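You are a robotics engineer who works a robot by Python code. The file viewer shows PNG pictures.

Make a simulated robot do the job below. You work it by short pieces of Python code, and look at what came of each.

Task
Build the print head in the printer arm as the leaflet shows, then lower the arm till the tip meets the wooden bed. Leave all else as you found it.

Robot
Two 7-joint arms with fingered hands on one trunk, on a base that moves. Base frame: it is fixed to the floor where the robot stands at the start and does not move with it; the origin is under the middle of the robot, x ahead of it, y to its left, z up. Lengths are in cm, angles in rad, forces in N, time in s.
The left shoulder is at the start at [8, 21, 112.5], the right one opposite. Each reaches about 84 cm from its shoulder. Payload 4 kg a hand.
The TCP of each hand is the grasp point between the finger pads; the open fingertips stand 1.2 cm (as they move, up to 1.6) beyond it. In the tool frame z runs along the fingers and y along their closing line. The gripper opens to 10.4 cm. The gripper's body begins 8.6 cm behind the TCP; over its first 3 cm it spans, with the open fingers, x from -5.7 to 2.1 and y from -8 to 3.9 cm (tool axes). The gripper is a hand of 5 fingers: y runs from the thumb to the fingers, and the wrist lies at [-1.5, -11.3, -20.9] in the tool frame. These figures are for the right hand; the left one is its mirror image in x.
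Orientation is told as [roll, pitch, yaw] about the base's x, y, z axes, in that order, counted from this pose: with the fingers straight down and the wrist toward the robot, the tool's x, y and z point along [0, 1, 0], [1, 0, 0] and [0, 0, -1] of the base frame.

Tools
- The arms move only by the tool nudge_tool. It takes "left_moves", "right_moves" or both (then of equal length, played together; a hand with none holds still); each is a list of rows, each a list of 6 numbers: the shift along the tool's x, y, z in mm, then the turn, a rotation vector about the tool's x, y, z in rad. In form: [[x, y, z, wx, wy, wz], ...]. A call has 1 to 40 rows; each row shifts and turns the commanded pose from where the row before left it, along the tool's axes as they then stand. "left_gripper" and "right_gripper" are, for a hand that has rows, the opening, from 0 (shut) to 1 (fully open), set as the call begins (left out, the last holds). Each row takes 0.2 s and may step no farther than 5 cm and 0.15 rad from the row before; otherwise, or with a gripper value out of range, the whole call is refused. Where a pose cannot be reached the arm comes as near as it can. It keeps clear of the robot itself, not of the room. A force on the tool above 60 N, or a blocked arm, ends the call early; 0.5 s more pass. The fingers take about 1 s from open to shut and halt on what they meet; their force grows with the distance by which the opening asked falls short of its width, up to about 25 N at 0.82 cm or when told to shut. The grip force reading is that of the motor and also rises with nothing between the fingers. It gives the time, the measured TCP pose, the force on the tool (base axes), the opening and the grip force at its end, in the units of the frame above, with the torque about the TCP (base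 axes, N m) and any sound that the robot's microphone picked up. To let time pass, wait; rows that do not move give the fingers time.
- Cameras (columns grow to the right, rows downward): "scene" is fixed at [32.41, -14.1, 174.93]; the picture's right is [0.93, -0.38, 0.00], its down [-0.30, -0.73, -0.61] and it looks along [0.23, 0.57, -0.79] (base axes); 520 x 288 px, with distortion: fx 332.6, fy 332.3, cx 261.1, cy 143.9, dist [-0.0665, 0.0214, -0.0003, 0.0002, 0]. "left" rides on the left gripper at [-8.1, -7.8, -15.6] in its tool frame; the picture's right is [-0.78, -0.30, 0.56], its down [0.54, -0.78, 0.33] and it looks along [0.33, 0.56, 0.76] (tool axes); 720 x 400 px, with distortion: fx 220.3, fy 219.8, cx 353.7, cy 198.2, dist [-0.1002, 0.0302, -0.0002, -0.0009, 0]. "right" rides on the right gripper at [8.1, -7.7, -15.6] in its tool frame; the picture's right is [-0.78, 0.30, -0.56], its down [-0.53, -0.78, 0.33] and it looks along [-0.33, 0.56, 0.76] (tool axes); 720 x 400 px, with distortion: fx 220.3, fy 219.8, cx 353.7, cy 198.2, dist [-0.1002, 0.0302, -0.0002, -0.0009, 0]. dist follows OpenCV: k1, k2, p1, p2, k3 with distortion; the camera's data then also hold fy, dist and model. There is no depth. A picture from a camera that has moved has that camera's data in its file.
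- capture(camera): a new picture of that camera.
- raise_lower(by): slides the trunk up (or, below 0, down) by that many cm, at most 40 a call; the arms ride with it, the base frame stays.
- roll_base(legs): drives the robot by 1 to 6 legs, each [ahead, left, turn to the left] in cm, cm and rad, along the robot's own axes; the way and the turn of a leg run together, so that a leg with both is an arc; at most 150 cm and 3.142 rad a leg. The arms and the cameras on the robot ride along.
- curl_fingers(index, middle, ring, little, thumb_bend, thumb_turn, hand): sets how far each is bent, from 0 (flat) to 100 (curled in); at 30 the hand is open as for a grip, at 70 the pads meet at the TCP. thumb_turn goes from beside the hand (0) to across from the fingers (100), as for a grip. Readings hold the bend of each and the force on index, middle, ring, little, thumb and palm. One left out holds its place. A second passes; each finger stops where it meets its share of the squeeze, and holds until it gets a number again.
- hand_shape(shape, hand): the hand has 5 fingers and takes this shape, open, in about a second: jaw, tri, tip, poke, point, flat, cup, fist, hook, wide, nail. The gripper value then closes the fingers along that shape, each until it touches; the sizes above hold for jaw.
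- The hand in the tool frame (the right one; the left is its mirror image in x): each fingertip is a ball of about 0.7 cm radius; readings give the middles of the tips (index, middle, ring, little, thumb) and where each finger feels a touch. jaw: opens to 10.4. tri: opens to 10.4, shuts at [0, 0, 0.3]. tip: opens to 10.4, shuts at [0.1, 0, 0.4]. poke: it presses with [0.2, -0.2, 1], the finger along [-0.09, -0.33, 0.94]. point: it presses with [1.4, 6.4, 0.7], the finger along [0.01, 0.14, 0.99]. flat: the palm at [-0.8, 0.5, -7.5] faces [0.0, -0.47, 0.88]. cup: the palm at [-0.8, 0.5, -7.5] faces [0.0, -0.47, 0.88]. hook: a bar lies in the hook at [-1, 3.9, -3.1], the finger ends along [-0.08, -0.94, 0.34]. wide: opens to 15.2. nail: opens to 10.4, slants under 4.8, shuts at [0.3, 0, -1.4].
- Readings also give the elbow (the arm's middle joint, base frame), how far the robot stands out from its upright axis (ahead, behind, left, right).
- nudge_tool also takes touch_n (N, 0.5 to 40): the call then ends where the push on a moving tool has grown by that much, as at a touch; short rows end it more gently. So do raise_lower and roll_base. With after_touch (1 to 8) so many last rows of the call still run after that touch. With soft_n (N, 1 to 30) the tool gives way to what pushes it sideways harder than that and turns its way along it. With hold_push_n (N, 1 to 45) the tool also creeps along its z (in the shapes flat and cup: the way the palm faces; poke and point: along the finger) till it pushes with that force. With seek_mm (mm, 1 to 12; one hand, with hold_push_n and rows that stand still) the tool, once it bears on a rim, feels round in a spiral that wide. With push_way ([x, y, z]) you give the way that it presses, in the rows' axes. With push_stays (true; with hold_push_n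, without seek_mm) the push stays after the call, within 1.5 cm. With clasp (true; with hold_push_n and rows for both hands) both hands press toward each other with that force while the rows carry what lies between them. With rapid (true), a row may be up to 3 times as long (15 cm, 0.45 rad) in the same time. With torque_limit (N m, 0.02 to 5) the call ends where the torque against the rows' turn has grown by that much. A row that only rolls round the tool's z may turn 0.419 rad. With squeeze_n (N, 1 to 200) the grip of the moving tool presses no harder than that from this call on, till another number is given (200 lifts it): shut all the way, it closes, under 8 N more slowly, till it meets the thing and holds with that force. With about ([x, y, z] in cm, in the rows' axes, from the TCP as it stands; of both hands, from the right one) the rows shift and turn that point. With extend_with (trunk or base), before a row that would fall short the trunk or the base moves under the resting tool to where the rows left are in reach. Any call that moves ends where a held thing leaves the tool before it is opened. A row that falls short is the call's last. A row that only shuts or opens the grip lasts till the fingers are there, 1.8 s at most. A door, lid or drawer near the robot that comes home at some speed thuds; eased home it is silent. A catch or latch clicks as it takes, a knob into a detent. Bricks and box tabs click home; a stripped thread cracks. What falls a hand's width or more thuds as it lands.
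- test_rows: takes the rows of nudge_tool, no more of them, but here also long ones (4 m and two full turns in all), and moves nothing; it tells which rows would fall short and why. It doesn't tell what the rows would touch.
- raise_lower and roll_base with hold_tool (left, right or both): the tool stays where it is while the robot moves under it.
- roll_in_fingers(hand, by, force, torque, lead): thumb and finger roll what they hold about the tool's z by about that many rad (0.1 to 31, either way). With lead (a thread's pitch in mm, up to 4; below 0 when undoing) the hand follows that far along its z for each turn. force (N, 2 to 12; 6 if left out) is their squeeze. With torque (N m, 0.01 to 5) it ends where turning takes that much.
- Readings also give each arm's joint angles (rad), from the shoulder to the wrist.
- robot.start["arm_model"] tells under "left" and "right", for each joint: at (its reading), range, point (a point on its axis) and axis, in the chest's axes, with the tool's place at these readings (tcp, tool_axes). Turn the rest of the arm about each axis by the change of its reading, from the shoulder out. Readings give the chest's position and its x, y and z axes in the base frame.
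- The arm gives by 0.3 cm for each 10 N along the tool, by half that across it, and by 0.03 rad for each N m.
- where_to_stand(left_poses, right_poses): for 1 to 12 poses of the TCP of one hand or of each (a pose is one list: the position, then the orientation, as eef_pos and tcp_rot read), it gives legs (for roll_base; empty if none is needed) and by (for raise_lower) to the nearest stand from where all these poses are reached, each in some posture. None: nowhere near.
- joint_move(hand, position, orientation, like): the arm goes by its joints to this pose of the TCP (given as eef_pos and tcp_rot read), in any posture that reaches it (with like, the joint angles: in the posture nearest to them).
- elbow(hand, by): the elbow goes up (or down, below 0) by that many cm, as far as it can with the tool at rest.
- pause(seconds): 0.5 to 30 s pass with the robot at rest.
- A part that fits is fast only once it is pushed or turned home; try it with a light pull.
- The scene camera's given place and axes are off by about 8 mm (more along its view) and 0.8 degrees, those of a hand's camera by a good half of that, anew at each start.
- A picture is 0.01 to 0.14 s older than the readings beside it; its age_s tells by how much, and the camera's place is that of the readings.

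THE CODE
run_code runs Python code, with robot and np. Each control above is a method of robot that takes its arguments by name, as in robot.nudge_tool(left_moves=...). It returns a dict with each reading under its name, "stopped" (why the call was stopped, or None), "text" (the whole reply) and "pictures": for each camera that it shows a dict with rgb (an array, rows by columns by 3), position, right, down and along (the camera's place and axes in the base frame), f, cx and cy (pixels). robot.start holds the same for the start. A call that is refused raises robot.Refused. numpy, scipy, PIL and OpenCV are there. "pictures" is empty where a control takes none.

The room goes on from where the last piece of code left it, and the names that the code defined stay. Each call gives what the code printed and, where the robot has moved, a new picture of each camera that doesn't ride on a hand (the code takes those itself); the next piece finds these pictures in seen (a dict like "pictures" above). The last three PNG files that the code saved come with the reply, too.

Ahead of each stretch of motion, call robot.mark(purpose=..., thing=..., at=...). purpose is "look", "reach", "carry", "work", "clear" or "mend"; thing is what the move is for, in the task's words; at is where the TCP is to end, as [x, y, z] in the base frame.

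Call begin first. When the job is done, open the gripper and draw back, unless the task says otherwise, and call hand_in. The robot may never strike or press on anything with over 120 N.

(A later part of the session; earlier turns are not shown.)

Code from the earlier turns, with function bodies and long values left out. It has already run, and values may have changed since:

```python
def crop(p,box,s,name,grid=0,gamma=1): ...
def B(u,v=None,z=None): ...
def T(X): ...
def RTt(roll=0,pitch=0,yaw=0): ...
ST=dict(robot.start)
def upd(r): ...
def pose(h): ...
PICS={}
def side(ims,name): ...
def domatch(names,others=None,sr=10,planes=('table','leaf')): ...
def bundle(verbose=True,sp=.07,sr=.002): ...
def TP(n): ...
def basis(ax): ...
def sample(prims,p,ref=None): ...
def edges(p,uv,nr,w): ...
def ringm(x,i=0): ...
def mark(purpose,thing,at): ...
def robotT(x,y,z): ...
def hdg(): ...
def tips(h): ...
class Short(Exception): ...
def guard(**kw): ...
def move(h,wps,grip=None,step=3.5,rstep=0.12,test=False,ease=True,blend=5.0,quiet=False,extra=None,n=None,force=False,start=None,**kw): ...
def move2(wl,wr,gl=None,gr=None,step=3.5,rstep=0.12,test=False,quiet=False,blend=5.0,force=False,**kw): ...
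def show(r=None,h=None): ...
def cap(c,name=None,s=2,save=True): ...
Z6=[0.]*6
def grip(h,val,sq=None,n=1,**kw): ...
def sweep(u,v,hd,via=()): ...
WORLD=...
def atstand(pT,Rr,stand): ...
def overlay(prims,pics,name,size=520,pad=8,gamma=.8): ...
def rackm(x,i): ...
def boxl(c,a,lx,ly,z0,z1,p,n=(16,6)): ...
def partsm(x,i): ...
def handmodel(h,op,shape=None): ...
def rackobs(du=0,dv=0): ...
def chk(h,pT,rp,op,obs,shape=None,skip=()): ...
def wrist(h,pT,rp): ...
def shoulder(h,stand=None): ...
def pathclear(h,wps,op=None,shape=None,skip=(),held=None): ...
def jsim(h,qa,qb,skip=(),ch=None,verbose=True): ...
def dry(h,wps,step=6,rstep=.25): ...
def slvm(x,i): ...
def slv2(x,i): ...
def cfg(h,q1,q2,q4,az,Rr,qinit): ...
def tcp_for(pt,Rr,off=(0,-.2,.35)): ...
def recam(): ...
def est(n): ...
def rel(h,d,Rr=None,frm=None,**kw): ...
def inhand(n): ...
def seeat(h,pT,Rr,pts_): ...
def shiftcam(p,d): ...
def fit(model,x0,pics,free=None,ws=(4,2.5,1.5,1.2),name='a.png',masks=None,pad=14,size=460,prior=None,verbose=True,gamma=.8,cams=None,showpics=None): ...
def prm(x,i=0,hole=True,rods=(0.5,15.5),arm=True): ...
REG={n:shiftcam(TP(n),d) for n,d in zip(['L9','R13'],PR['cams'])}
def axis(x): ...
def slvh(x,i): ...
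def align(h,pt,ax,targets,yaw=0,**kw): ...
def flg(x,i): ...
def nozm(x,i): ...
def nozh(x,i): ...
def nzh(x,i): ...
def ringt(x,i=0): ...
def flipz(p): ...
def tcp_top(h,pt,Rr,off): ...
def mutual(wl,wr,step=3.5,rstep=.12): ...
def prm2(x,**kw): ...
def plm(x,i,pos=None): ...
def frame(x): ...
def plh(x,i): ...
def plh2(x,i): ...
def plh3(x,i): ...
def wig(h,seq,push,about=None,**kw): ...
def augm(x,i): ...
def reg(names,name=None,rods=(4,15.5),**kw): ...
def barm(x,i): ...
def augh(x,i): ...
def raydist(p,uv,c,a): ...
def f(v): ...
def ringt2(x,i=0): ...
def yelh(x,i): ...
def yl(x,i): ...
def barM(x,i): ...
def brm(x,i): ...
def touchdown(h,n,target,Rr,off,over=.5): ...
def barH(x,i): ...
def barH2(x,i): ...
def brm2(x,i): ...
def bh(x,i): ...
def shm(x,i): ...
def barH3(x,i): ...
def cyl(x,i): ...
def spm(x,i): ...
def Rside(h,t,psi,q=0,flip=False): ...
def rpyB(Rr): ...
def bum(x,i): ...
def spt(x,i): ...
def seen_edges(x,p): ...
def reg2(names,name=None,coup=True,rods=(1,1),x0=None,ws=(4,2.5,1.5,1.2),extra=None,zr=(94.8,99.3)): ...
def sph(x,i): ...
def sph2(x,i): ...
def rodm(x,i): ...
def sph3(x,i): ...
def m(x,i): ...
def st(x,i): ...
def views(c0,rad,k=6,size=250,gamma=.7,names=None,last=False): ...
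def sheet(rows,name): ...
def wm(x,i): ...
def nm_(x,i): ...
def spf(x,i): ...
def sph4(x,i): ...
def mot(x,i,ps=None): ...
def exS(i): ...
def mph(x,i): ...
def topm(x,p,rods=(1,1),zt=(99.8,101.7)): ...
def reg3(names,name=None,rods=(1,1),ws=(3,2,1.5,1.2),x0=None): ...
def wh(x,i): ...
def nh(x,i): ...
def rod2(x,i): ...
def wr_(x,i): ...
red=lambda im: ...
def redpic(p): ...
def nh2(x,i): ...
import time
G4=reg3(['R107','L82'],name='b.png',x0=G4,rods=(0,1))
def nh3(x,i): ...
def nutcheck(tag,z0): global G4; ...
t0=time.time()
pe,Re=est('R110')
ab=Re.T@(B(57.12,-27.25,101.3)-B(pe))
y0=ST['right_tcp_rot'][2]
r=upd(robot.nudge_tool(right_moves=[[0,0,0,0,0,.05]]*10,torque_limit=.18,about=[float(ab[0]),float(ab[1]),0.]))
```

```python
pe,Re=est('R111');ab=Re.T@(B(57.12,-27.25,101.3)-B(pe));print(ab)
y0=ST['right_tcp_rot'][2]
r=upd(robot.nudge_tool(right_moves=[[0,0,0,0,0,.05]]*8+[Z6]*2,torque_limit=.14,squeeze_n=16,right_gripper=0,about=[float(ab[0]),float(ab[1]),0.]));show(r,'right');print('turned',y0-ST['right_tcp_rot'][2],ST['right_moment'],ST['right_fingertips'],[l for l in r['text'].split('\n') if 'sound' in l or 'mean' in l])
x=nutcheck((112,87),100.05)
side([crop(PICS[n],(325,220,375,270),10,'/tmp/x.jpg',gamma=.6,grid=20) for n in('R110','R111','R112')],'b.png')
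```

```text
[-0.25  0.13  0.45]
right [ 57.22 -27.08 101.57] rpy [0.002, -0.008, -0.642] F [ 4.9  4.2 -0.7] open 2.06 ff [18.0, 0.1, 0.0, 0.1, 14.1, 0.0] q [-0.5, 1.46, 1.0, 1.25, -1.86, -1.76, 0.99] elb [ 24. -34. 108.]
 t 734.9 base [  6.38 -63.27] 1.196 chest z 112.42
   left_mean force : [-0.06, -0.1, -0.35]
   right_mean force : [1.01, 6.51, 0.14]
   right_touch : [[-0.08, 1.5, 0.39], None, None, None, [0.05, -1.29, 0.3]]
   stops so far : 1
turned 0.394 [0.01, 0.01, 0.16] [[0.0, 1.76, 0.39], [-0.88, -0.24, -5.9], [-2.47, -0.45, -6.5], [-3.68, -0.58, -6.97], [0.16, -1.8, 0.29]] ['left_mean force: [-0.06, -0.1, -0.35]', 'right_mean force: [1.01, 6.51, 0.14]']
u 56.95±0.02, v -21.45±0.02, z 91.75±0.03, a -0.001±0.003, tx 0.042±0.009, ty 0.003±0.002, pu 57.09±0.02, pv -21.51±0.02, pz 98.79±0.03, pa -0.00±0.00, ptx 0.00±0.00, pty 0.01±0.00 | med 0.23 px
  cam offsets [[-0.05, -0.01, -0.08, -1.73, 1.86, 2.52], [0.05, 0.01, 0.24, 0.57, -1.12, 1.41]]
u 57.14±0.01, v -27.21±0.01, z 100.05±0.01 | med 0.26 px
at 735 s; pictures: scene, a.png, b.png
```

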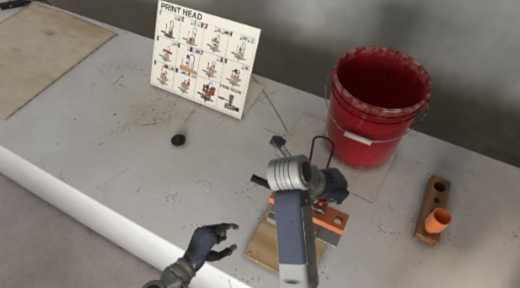

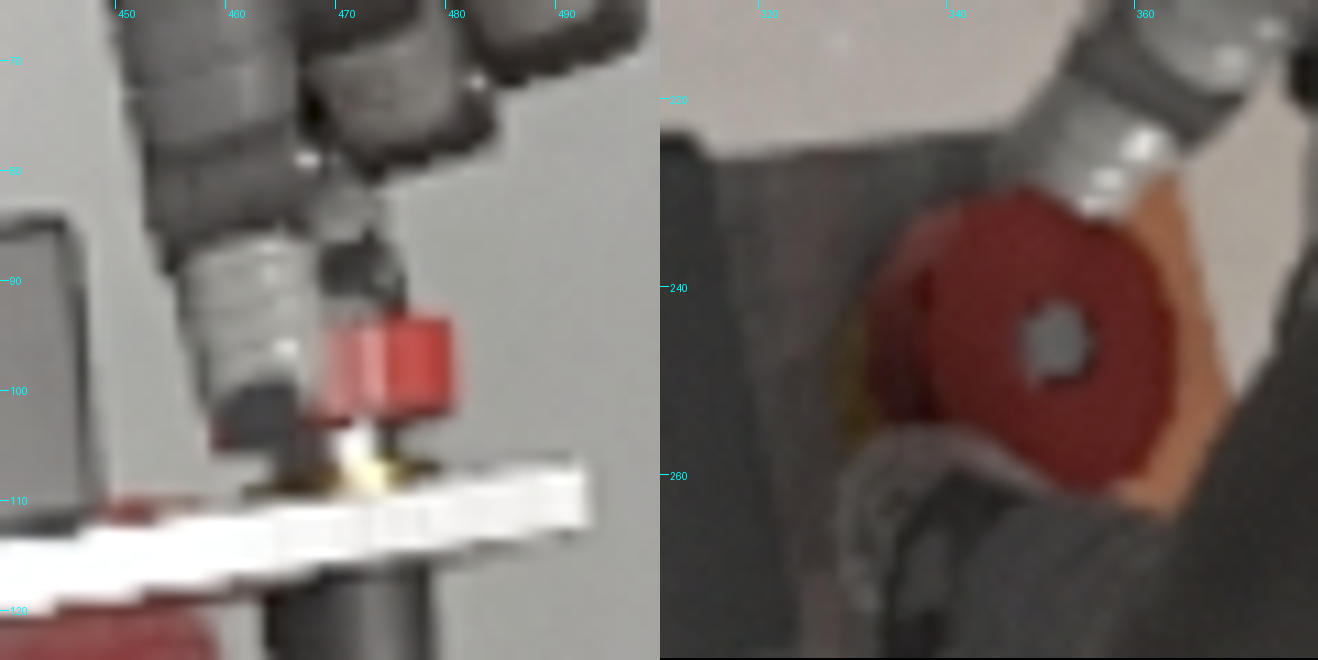

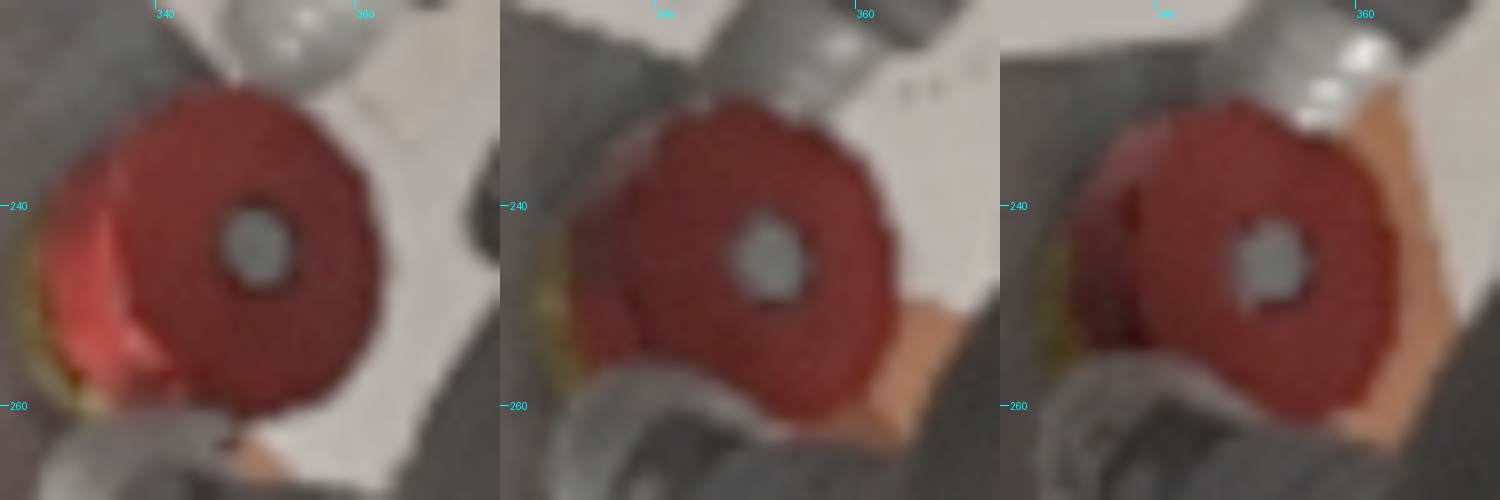

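```python
WORLD['nutR']=('c',(57.12,-27.25),1.4,100,101.9)
pR,RRn=pose('right');pR=T(pR);Rh=RTt(0,0,0)
wps=[(pR+[0,0,5],RRn),((66,-45,104),RTt(0,0,-.2)),((78.25,-61.24,96),Rh),((78.25,-61.24,87.5),Rh)]
c=pathclear('right',wps,op=3.8,shape='tip',skip=('nutR','mp','rodR','spR'));t=dry('right',wps,step=3,rstep=.12);print(t)
if c>0 and 'every row' in t[1]:
    mark('clear','far red thumb nut',pR+[0,0,5])
    r=rel('right',[[0,0,.03]],grip=.36,n=3,quiet=True);print(ST['right_opening'])
    mark('reach','orange hopper',(78.3,-61.3,81.6))
    r=move('right',wps,step=3.6,blend=3)
    r=upd(robot.hand_shape(shape='tri',hand='right'))
    cap('left','L88',save=False);cap('right','R113',save=False)
    side([crop(PICS['L88'],(350,70,500,170),5,'/tmp/x.jpg',gamma=.8),crop(PICS['L88'],(520,130,620,230),5,'/tmp/x.jpg',gamma=.8,grid=20)],'b.png')
    crop(PICS['R113'],(240,150,440,350),4,'a.png',gamma=.8,grid=20)
```

```text
clearance (cm, at share of path): {'mot': (1.0, 0.02)}
(19, 'every row is in reach')
3.64
right [ 78.13 -61.16  87.7 ] rpy [-0.004, 0.006, -0.001] F [ 0.1  0.6 -0.3] open 3.64 ff [0.1, 0.0, 0.0, 0.0, 0.0, 0.0] q [0.35, 1.46, 1.61, 1.66, -0.95, -1.12, -0.93] elb [ 47. -40. 109.]
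 t 742.3 base [  6.38 -63.27] 1.196 chest z 112.6
   stops so far : 1
at 744 s; pictures: scene, b.png, a.png
```

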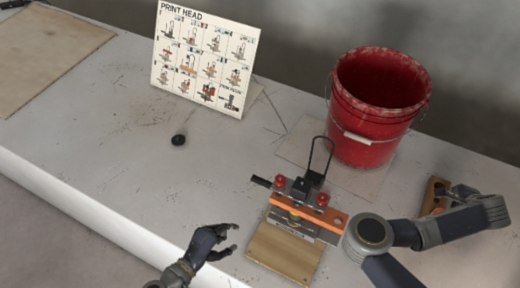

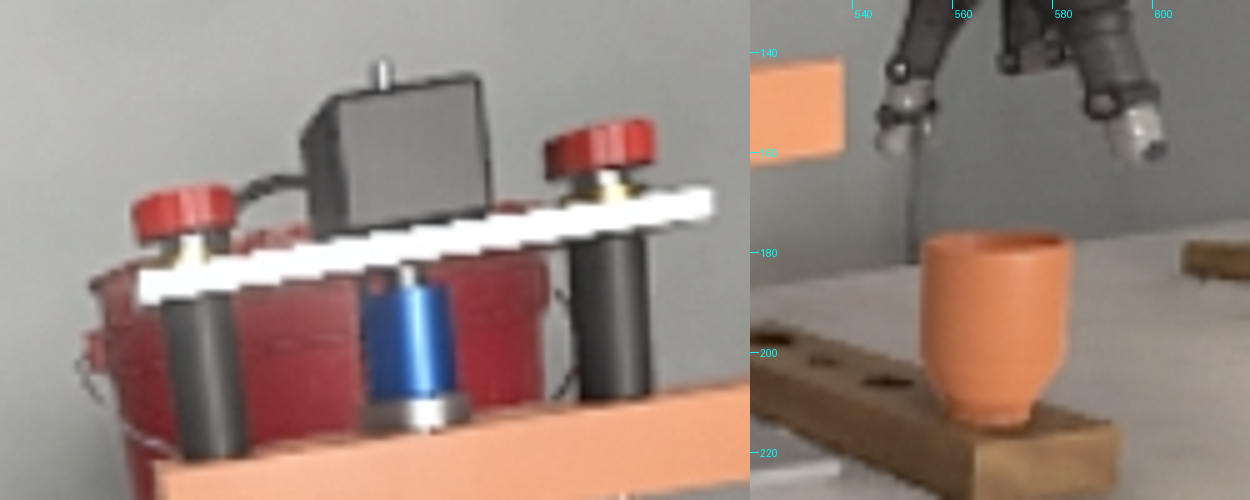

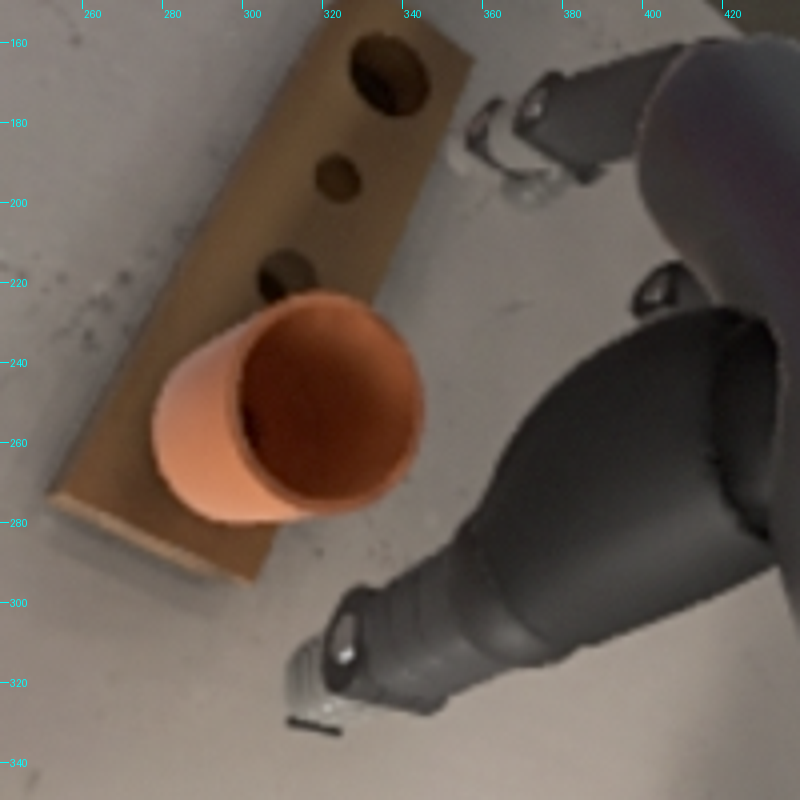

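```python
def hm_(x,i):
    c1=np.array([x['u'],x['v'],x['z']]);c0=c1-[0,0,x['hb']]
    if i==0: return [('circ',c1,x['r'],'far'),('circ',c1,x['ri'],'full'),('side',c0,c1,x['r']),('circ',c0,x['r'],'near')]
    return [('circ',c1,x['r'],'far'),('side',c0,c1,x['r'])]
HP=fit(hm_,dict(u=78.25,v=-61.24,z=82.5,r=2.77,ri=2.55,hb=6.3),['R113','L88'],ws=(4,2.5,1.5,1.2),name='b.png',size=500,cams=(.05,.002))
pe,Re=est('R113');offH=np.array([0,-.25,.35]);d=tcp_for((HP['u'],HP['v'],HP['z']-1.3),Rh,offH)-pe;print(d)
pR=T(pose('right')[0])
r=move('right',[(pR+d+[0,0,3],Rh),(pR+d,Rh)],grip=.72,step=1.3,touch_n=3)
cap('right','R114',save=False)
HP2=fit(hm_,HP,['R114'],free=['u','v'],ws=(3,1.5,1.2),name='a.png',size=700,pad=25,masks='hand')
pe,Re=est('R114');print(np.array(ST['right_fingertips'])[[0,1,4]],Re.T@(B(HP2['u'],HP2['v'],HP['z'])-B(pe)))
```

```text
u 78.45±0.08, v -61.09±0.08, z 82.60±0.13, r 2.81±0.02, ri 2.47±0.02, hb 6.18±0.11 | med 0.17 px
  cam offsets [[-0.01, -0.01, -0.01, -0.61, 0.16, -0.29], [0.01, 0.01, 0.01, -0.19, -1.06, 2.01]]
[ 0.6   0.09 -6.1 ]
right [ 78.8  -61.08  81.36] rpy [-0.0, -0.002, -0.0] F [-0.8  0.3  0.1] open 7.47 ff [0.0, 0.0, 0.0, 0.1, 0.1, 0.0] q [0.36, 1.33, 1.7, 1.58, -0.8, -1.02, -0.96] elb [ 47. -41. 106.]
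 t 746.6 base [  6.38 -63.27] 1.196 chest z 112.58
   stops so far : 1
u 78.41±0.01, v -61.13±0.01 | med 0.16 px
[[ 0.8   4.41  0.42]
 [-0.89  4.33  0.39]
 [ 0.03 -4.6   0.3 ]] [-0.02 -0.39 -1.23]
at 747 s; pictures: scene, b.png, a.png
```

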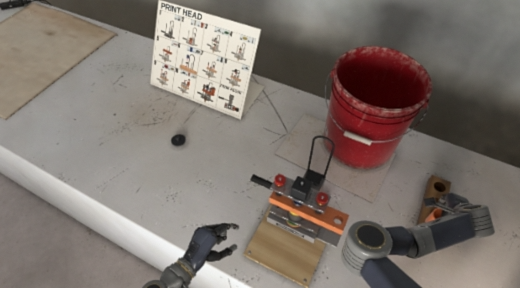

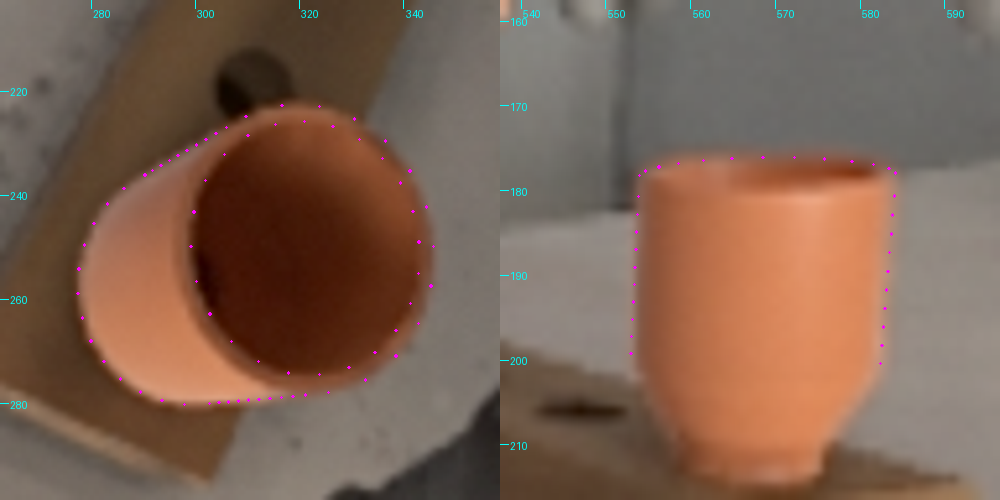

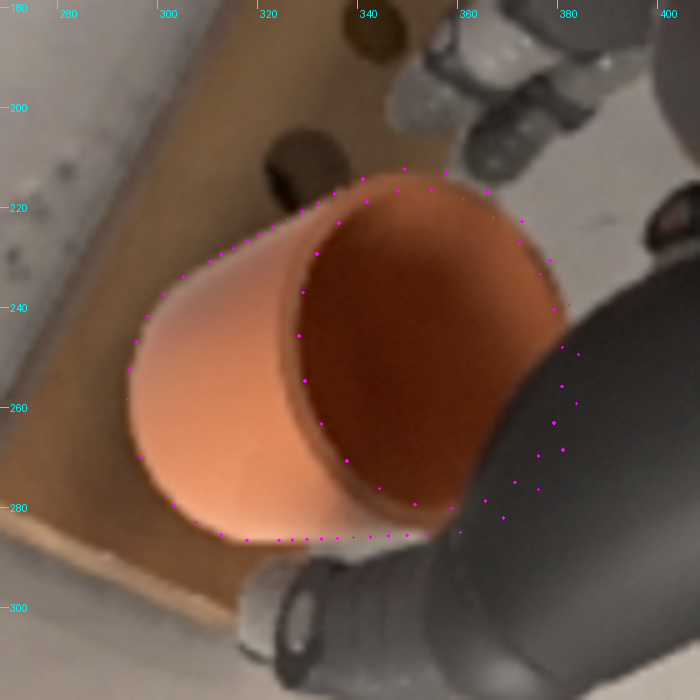

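```python
r=rel('right',[-.17,-.02,0],n=1,quiet=True)
r=grip('right',0,sq=12,n=2)
assert 4.6<ST['right_opening']<6
cap('right','R115',save=False);pe,Re=est('R115');HP3=fit(hm_,HP2,['R115'],free=['u','v'],ws=(3,1.5,1.2),name=None,masks='hand');offHt=Re.T@(B(HP3['u'],HP3['v'],HP['z'])-B(pe));print(offHt)
mark('carry','orange hopper',(57.3,-32.8,102.4))
r=rel('right',[0,0,4.5],step=.9,soft_n=2,touch_n=6)
if not r['stopped']:
    WORLD.pop('hop');WORLD.pop('hop2')
    Rh2=RTt(0,0,.15);tg=tcp_for((57.12,-32.83,95.6+12.5),Rh2,offHt);pR=T(pose('right')[0])
    held=np.array([np.r_[offHt+[0,0,k],rr,0] for k,rr in[(2.5,2.8),(5,2.8),(8,2),(11.2,1.3)]])
    wps=[(pR+[-1,1,10],Rh),((62,-44,108),Rh2),(tg+[0,-2,.8],Rh2),(tg,Rh2)]
    c=pathclear('right',wps,op=5.6,shape='tri',held=held);t=dry('right',wps,step=3,rstep=.12);print(t)
    if c>.4 and 'every row' in t[1]:
        r=move('right',wps,step=3.2,blend=4)
    cap('left','L89',save=False);cap('right','R116',save=False)
    side([crop(PICS['L89'],(420,20,600,200),4.2,'/tmp/x.jpg',gamma=.8,grid=20),crop(PICS['R116'],(230,170,410,350),4.2,'/tmp/x.jpg',gamma=.8,grid=20)],'a.png')
```

```text
right [ 78.65 -61.16  81.38] rpy [-0.0, -0.002, 0.001] F [-0.7 -0.1  0.1] open 4.74 ff [6.1, 5.5, 0.0, 0.0, 11.4, 0.0] q [0.36, 1.33, 1.7, 1.59, -0.8, -1.02, -0.97] elb [ 47. -40. 106.]
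 t 749.4 base [  6.38 -63.27] 1.196 chest z 112.58
   left_mean force : [-0.2, -0.22, -0.02]
   right_mean force : [-0.33, -0.21, -0.17]
   right_touch : [[0.62, 2.63, 0.41], [-0.67, 2.47, 0.32], None, None, [0.14, -2.73, 0.27]]
   stops so far : 1
   tips [[0.92, 3.02, 0.44], [-0.86, 2.96, 0.36], [-2.48, -0.77, -6.28], [-3.62, -0.68, -6.81], [0.04, -3.37, 0.3]]
u 78.57±0.02, v -60.98±0.01 | med 0.18 px
[ 0.18 -0.07 -1.22]
right [ 78.57 -61.18  85.97] rpy [0.002, -0.002, 0.001] F [ 0.   0.5 -1. ] open 4.74 ff [6.1, 5.6, 0.2, 0.0, 11.3, 0.1] q [0.36, 1.41, 1.62, 1.63, -0.9, -1.1, -0.93] elb [ 47. -40. 108.]
 t 751.6 base [  6.38 -63.27] 1.196 chest z 112.58
   right_touch : [[0.67, 2.5, 0.43], [-0.73, 2.54, 0.43], None, None, [0.14, -2.76, 0.31]]
   stops so far : 1
clearance (cm, at share of path): {'rack': (2.5, 0.02), 'bar': (1.3, 1.0), 'mp': (1.9, 1.0), 'nutR': (1.5, 1.0)}
(16, 'every row is in reach')
right [ 57.32 -33.22 106.91] rpy [0.003, -0.002, 0.149] F [ 0.5 -0.2 -0.2] open 4.71 ff [6.1, 5.6, 0.0, 0.1, 11.1, 0.0] q [-0.58, 1.56, 0.95, 1.75, -1.59, -1.54, -0.13] elb [ 22. -35. 111.]
 t 756.1 base [  6.38 -63.27] 1.196 chest z 112.31
   right_touch : [[0.74, 2.63, 0.32], [-0.71, 2.45, 0.38], None, None, [0.09, -2.86, 0.32]]
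   stops so far : 1
at 756 s; pictures: scene, a.png
```

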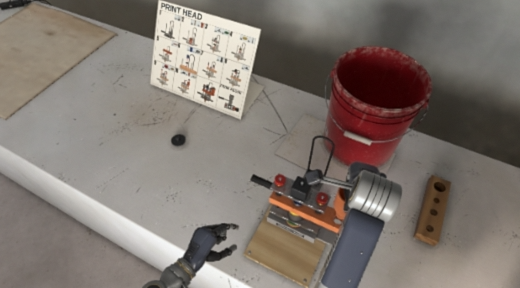

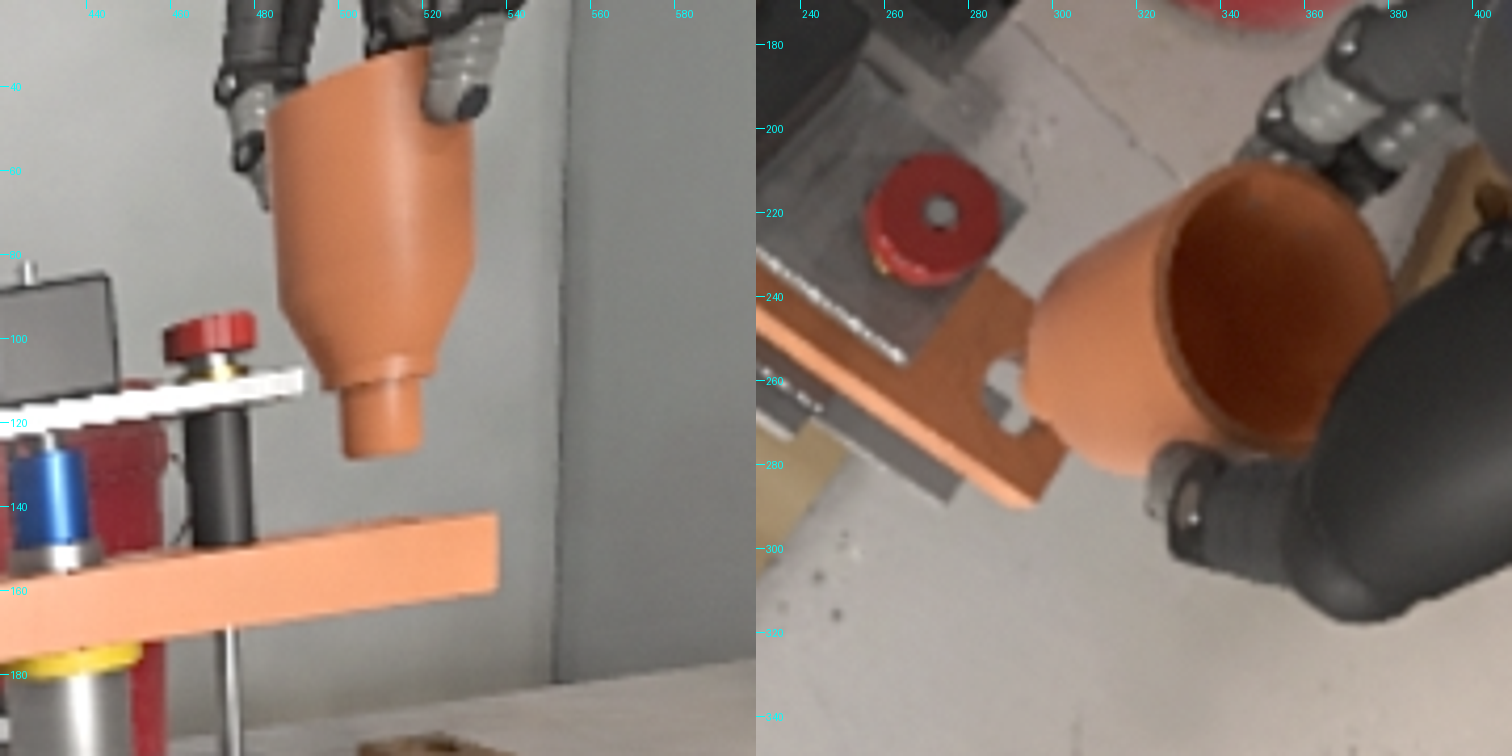

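```python
G4=reg3(['R116','L89'],name='b.png',x0=G4,rods=(0,0))
def hh(x,i):
    z=axis(x);c=np.array([x['u'],x['v'],x['z']]);c1=c+z*x['L'];c0=c1-z*x['hb'];cn=c+z*x['hn']
    if i==0: return [('circ',c1,x['r'],'far',z),('circ',c1,x['ri'],'full',z),('side',c0,c1,x['r']),('circ',c0,x['r'],'near',z)]
    return [('circ',c1,x['r'],(-1.2,.2),z),('side',c0,c1-z*2.5,x['r']),('side',c,cn,x['rn']),('circ',c,x['rn'],'near',z)]
pe,Re=est('R116');c=T(B(pe)+Re@offHt);print(c)
HH=fit(hh,dict(u=c[0],v=c[1],z=c[2]-11.7,tx=0,ty=0,L=11.7,hb=6.2,hn=2.3,r=2.8,ri=2.47,rn=1.17),[REG['R116'],REG['L89']],ws=(5,3,1.5,1.2),prior=dict(tx=.03,ty=.03,hn=.01,r=.05,ri=.05),masks='hand',name='a.png',size=700)
def holm(x,i): return [('circ',(x['u'],x['v'],94.27),1.26,'full')]
HB=fit(holm,dict(u=57.1,v=-32.83),[REG['R107'],REG['R98'],REG['R78'],REG['R77'],REG['R69']][2:],ws=(2,1.2),masks='hand',name=None)
HB=fit(lambda x,i:[('circ',(x['u'],x['v'],94.27),1.26,(-1.3,1.3))],dict(u=57.1,v=-32.83),[REG['R116']],ws=(2.5,1.2),name='c.png',size=400)
```

```text
u 56.96±0.02, v -21.46±0.02, z 91.73±0.03, a -0.001±0.002, tx 0.044±0.007, ty 0.004±0.003, pu 57.09±0.02, pv -21.51±0.02, pz 98.72±0.03, pa -0.00±0.00, ptx 0.01±0.01, pty -0.00±0.00 | med 0.20 px
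  cam offsets [[-0.1, 0.04, 0.1, -0.74, -0.9, 1.71], [0.08, 0.01, 0.12, 2.81, -0.25, 1.99]]
[ 57.25 -33.   108.17]
u 57.35±0.16, v -33.08±0.10, z 96.62±0.03, tx 0.005±0.014, ty 0.014±0.009, L 11.54±0.04, hb 6.61±0.30, hn 2.30±0.01, r 2.75±0.01, ri 2.46±0.03, rn 1.17±0.01 | med 0.16 px
numpy/_core/fromnumeric.py:3860: RuntimeWarning: Mean of empty slice.
  return _methods._mean(a, axis=axis, dtype=dtype,
numpy/_core/_methods.py:144: RuntimeWarning: invalid value encountered in scalar divide
  ret = ret.dtype.type(ret / rcount)
u 57.10±2.40, v -32.83±2.40 | med nan px
u 57.03±0.03, v -32.85±0.03 | med 0.16 px
at 756 s; pictures: b.png, a.png, c.png
```

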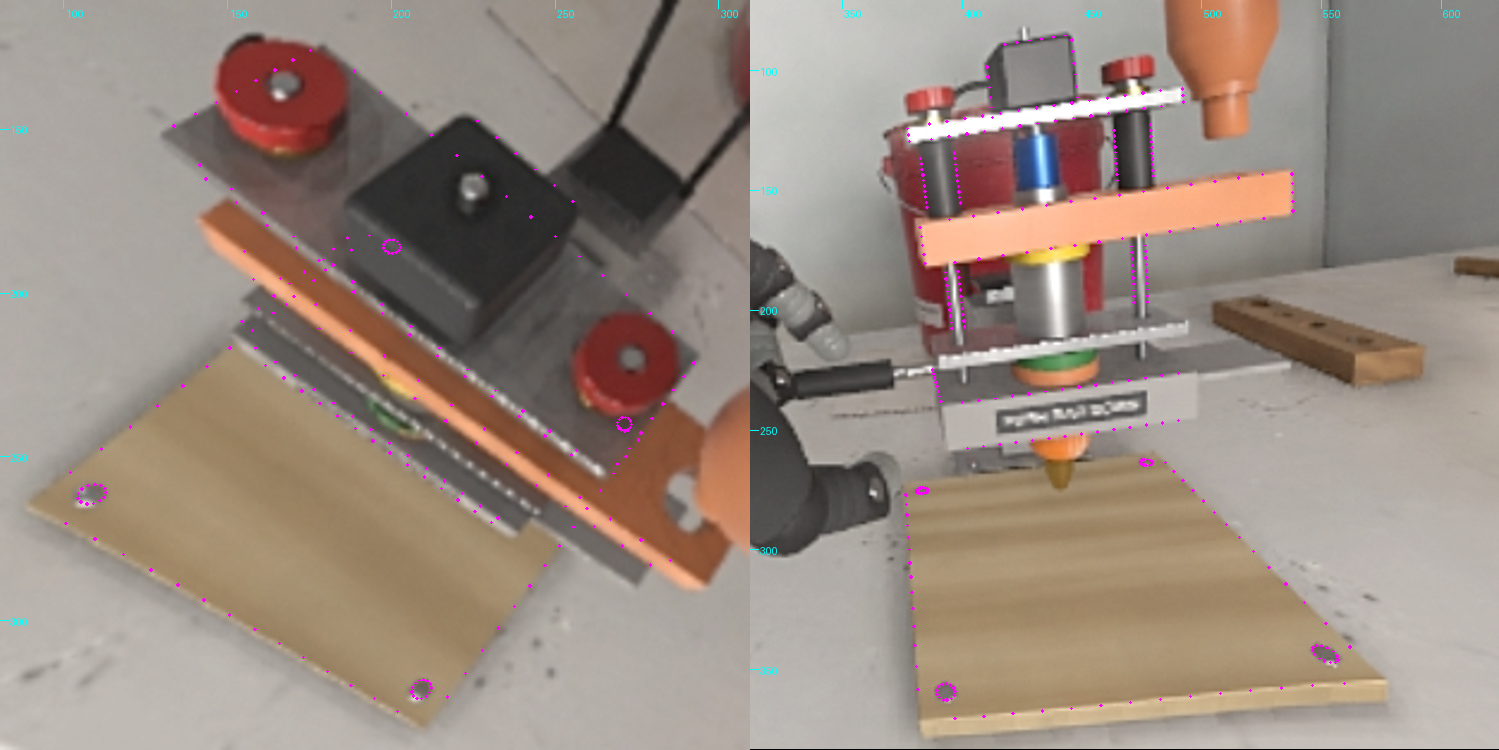

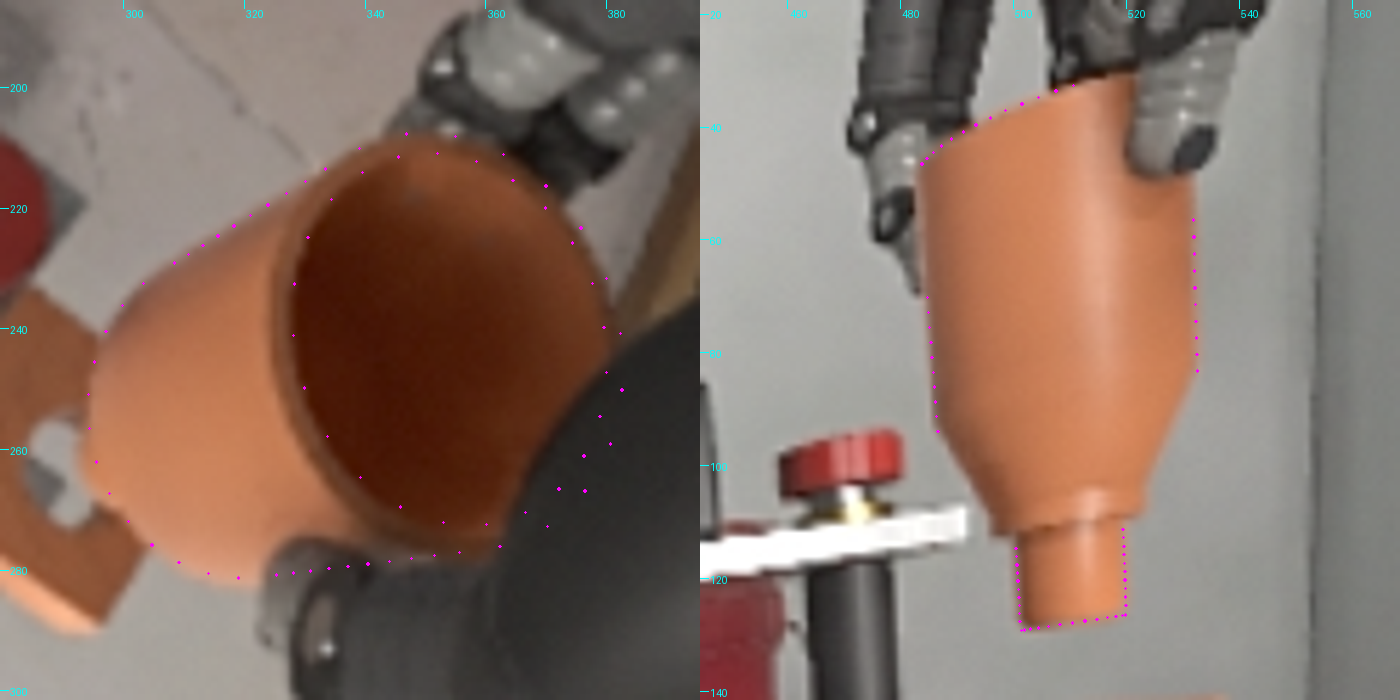

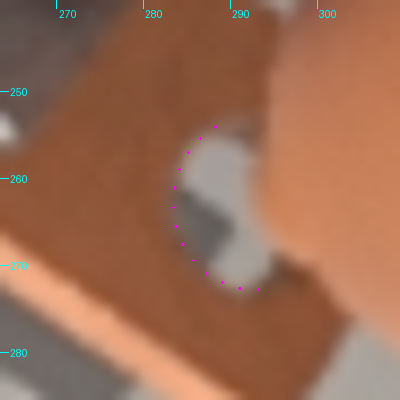

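```python
def hh2(x,i):
    p=hh(x,i)
    if i==0:
        z=axis(x);c=np.array([x['u'],x['v'],x['z']]);return p[:3]+[('circ',c,x['rn'],(-.8,.8),z)]
    return p
HH2=fit(hh2,dict(HH,u=57.2,v=-33.0,tx=.015,ty=.005),[REG['R116'],REG['L89']],free=['u','v','z','tx','ty'],ws=(2.5,1.5,1.2),prior=dict(tx=.03,ty=.03),masks='hand',name='a.png',size=700,showpics=[0])
```

```text
u 57.23±0.02, v -33.01±0.02, z 96.60±0.02, tx 0.015±0.003, ty 0.008±0.002 | med 0.16 px
at 756 s; pictures: a.png
```

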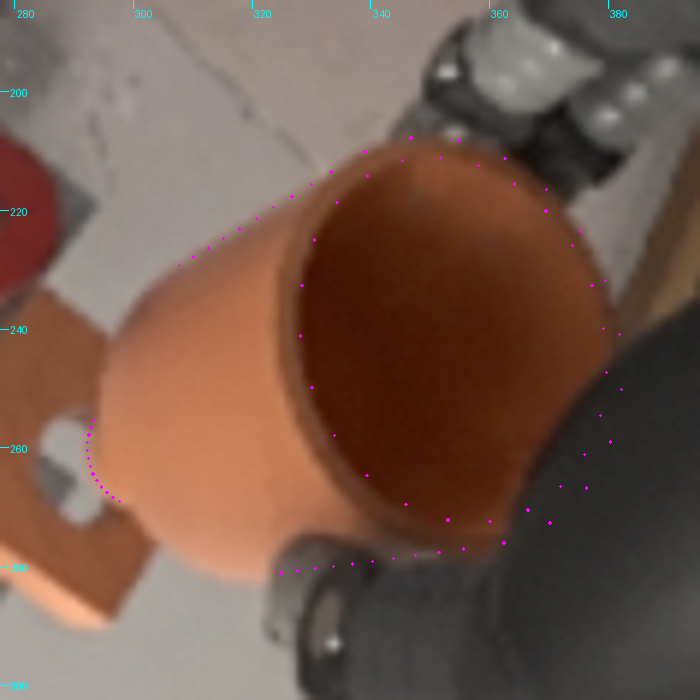

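```python
import inspect
show()
```

```text
left [ 41.93 -10.09  89.55] rpy [-0.695, -0.741, 0.335] F [ 0.8 -0.6  0.1] open 3.9 ff [0.0, 0.1, 0.1, 0.0, 0.0, 0.0] q [-0.06, 1.04, -0.62, 0.46, 2.13, -1.08, -1.22] elb [ -0. -25.  96.]
right [ 57.32 -33.22 106.91] rpy [0.003, -0.002, 0.149] F [ 0.5 -0.2 -0.2] open 4.71 ff [6.1, 5.6, 0.0, 0.1, 11.1, 0.0] q [-0.58, 1.56, 0.95, 1.75, -1.59, -1.54, -0.13] elb [ 22. -35. 111.]
 t 756.1 base [  6.38 -63.27] 1.196 chest z 112.31
   right hand out of reach, approached as far as the arm can : row 1
   left_touch : [[-0.13, 0.9, 0.45], None, None, None, [-0.09, -1.05, 0.28]]
   stopped in row 9 (left hand) : the force on the tool changed by as much as was asked; the commanded pose now lies on the row's line, as far along as the tool got
   left_mean force : [-0.2, -0.22, -0.02]
   right_mean force : [-0.33, -0.21, -0.17]
   cut short : leg 1
   right_touch : [[0.74, 2.63, 0.32], [-0.71, 2.45, 0.38], None, None, [0.09, -2.86, 0.32]]
   stopped in row 13 (right hand) : the force on the tool changed by as much as was asked; the commanded pose now lies on the row's line, as far along as the tool got
   stopped in row 21 (right hand) : the force on the tool changed by as much as was asked; the commanded pose now lies on the row's line, as far along as the tool got
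   stopped in row 8 (left hand) : the force on the tool changed by as much as was asked; the commanded pose now lies on the row's line, as far along as the tool got
   stopped in row 6 (right hand) : the force on the tool changed by as much as was asked; the commanded pose now lies on the row's line, as far along as the tool got
   stopped in row 27 (right hand) : the force on the tool changed by as much as was asked; the commanded pose now lies on the row's line, as far along as the tool got
   stopped in row 18 (right hand) : the force on the tool changed by as much as was asked; the commanded pose now lies on the row's line, as far along as the tool got
   stopped in row 7 (right hand) : the force on the tool changed by as much as was asked; the commanded pose now lies on the row's line, as far along as the tool got
   stopped in row 11 (right hand) : the force on the tool changed by as much as was asked; the commanded pose now lies on the row's line, as far along as the tool got
   stopped in row 3 (left hand) : the force on the tool changed by as much as was asked; the commanded pose now lies on the row's line, as far along as the tool got
   stops so far : 1
   stopped in leg 1 : the robot was blocked (the scanner: something stands in the base's way); the commanded pose is now the measured one
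   stopped in row 4 (left hand) : the force on the tool changed by as much as was asked; the commanded pose now lies on the row's line, as far along as the tool got
   stopped in row 5 (left hand) : the force on the tool changed by as much as was asked; the commanded pose now lies on the row's line, as far along as the tool got
   stopped in row 4 (right hand) : the force on the tool changed by as much as was asked; the commanded pose now lies on the row's line, as far along as the tool got
   stopped in row 14 (right hand) : the force on the tool changed by as much as was asked; the commanded pose now lies on the row's line, as far along as the tool got
   stopped in row 10 (right hand) : the force on the tool changed by as much as was asked; the commanded pose now lies on the row's line, as far along as the tool got
   stopped in row 8 (right hand) : the force on the tool changed by as much as was asked; the commanded pose now lies on the row's line, as far along as the tool got
   stopped in row 9 (right hand) : the force on the tool changed by as much as was asked; the commanded pose now lies on the row's line, as far along as the tool got
   fingers rolled : 5.201
   strokes : 8
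at 756 s; pictures: none, as the robot has not moved
```

```python
mark('carry','hopper',[57.1,-33.1,102.2])
r=align('right',[57.23,-33.01,96.60],[.015,.008,1],[[57.06,-32.85,94.7],[57.06,-32.85,91.8]],step=.4,touch_n=2.5,ease=False,blend=1.0)
print(r['stopped'])
cap('left','L90',save=False);cap('right','R117',save=False)
```

```text
STOPPED: stopped in row 13 (right hand): the force on the tool changed by as much as was asked; the commanded pose now lies on the row's line, as far along as the tool got
right [ 56.99 -33.06 102.34] rpy [0.004, -0.018, 0.147] F [ 0.7  0.8 -0.8] open 4.68 ff [6.3, 6.0, 0.0, 0.0, 11.1, 0.0] q [-0.63, 1.44, 1.03, 1.84, -1.5, -1.46, -0.1] elb [ 20. -35. 107.]
 t 759.4 base [  6.38 -63.27] 1.196 chest z 112.26
   right_touch : [[0.83, 2.61, 0.41], [-0.67, 2.63, 0.43], None, None, [0.13, -2.78, 0.32]]
   stops so far : 1
   stopped in row 13 (right hand) : the force on the tool changed by as much as was asked; the commanded pose now lies on the row's line, as far along as the tool got
stopped in row 13 (right hand): the force on the tool changed by as much as was asked; the commanded pose now lies on the row's line, as far along as the tool got
at 759 s; pictures: scene
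```

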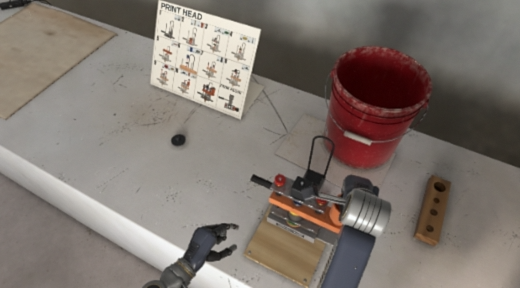

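```python
ims,n=views((57.05,-32.85,96),8,k=2,size=700,names=['L90','R117']);side(ims,'a.png');print(n)
ims,n=views((57.05,-32.85,94),3.5,k=2,size=700,names=['L90','R117']);side(ims,'b.png');print(n)
```

```text
['R117', 'L90']
['R117', 'L90']
at 759 s; pictures: a.png, b.png
```

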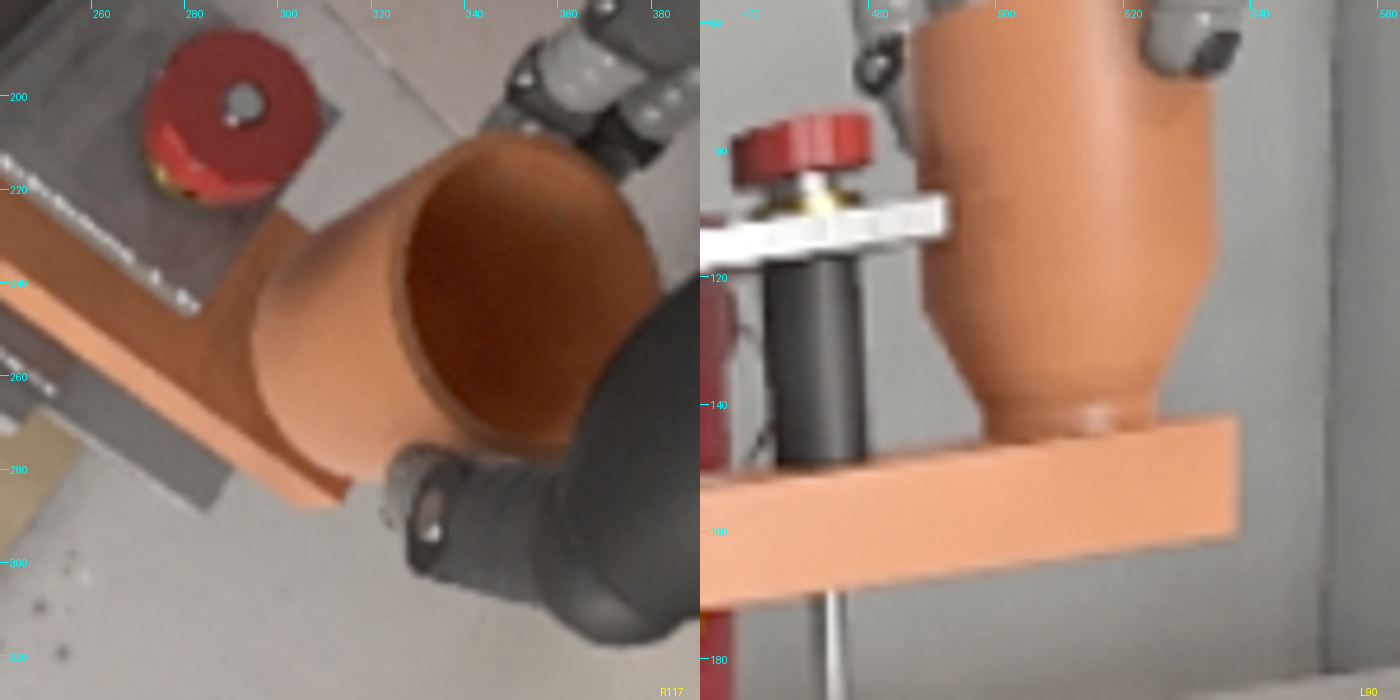

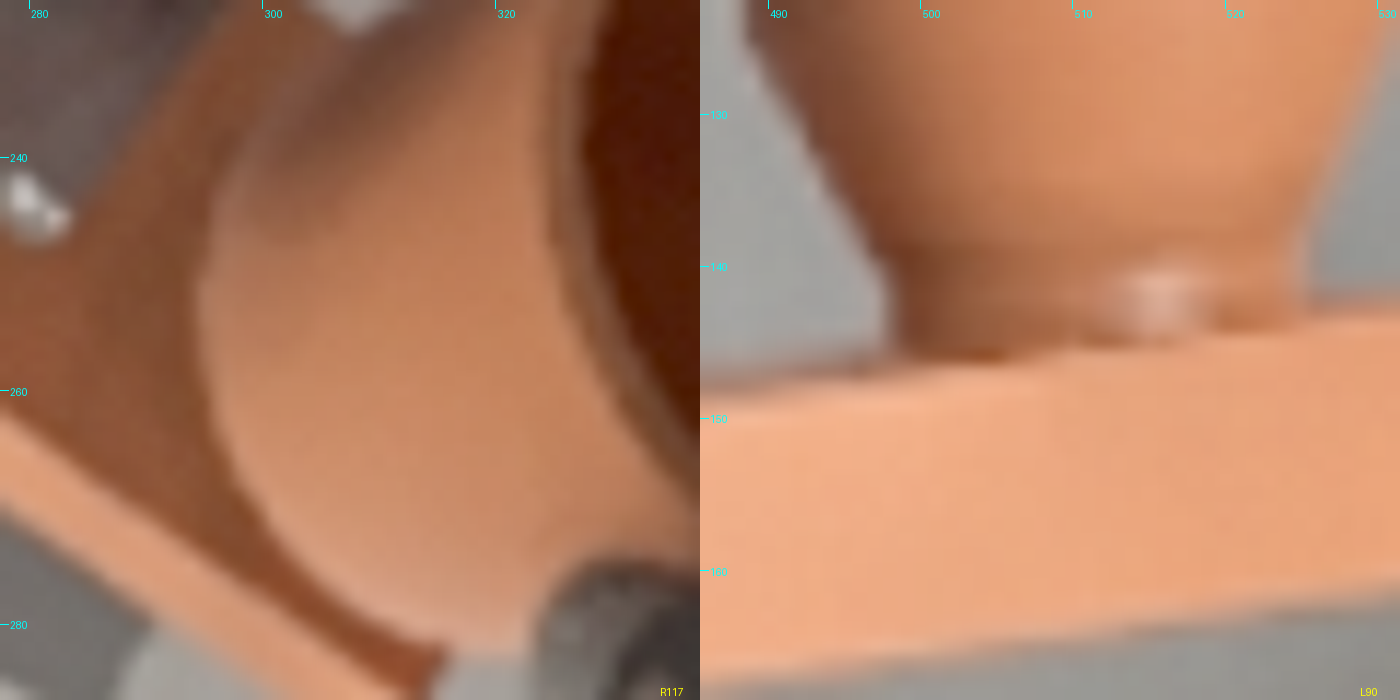

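```python
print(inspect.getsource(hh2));print({k:(round(v,3) if np.isscalar(v) else None) for k,v in HH2.items()})
print(TP('L90')['position'])
ims,n=views((57.23,-33.01,98.5),3.5,k=2,size=700,names=['L89']);side(ims,'a.png');print(n)
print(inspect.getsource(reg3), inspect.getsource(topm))
```

```text
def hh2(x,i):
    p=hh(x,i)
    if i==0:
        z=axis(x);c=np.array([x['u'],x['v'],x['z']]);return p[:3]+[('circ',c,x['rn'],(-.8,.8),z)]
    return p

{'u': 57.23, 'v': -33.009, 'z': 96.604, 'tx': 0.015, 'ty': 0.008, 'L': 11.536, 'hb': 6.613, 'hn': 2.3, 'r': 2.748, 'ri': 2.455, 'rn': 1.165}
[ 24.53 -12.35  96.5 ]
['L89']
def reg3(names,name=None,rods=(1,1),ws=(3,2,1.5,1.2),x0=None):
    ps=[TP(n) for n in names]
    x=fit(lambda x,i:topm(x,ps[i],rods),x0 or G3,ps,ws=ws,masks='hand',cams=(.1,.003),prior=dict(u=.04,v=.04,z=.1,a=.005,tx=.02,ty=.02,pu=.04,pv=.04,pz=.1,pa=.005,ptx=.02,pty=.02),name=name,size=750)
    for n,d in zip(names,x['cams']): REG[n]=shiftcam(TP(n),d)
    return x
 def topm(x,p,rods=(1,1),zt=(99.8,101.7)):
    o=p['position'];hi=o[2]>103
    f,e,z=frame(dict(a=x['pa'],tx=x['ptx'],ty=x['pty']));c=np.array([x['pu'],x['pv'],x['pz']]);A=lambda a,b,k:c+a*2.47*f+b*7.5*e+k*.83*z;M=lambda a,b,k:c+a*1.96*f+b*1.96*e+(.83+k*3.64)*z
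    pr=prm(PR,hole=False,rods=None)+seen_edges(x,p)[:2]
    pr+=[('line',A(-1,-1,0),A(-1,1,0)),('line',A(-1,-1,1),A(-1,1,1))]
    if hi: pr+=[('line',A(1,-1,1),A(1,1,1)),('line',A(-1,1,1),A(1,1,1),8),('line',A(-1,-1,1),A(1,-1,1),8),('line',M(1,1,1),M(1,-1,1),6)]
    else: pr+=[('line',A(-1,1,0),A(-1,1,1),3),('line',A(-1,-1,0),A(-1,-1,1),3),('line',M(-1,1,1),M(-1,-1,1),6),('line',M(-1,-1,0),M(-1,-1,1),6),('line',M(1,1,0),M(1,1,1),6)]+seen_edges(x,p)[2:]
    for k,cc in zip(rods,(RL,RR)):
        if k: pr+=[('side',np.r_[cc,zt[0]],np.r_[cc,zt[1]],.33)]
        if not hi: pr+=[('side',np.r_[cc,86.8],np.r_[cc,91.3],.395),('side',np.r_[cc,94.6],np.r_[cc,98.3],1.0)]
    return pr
at 759 s; pictures: a.png
```

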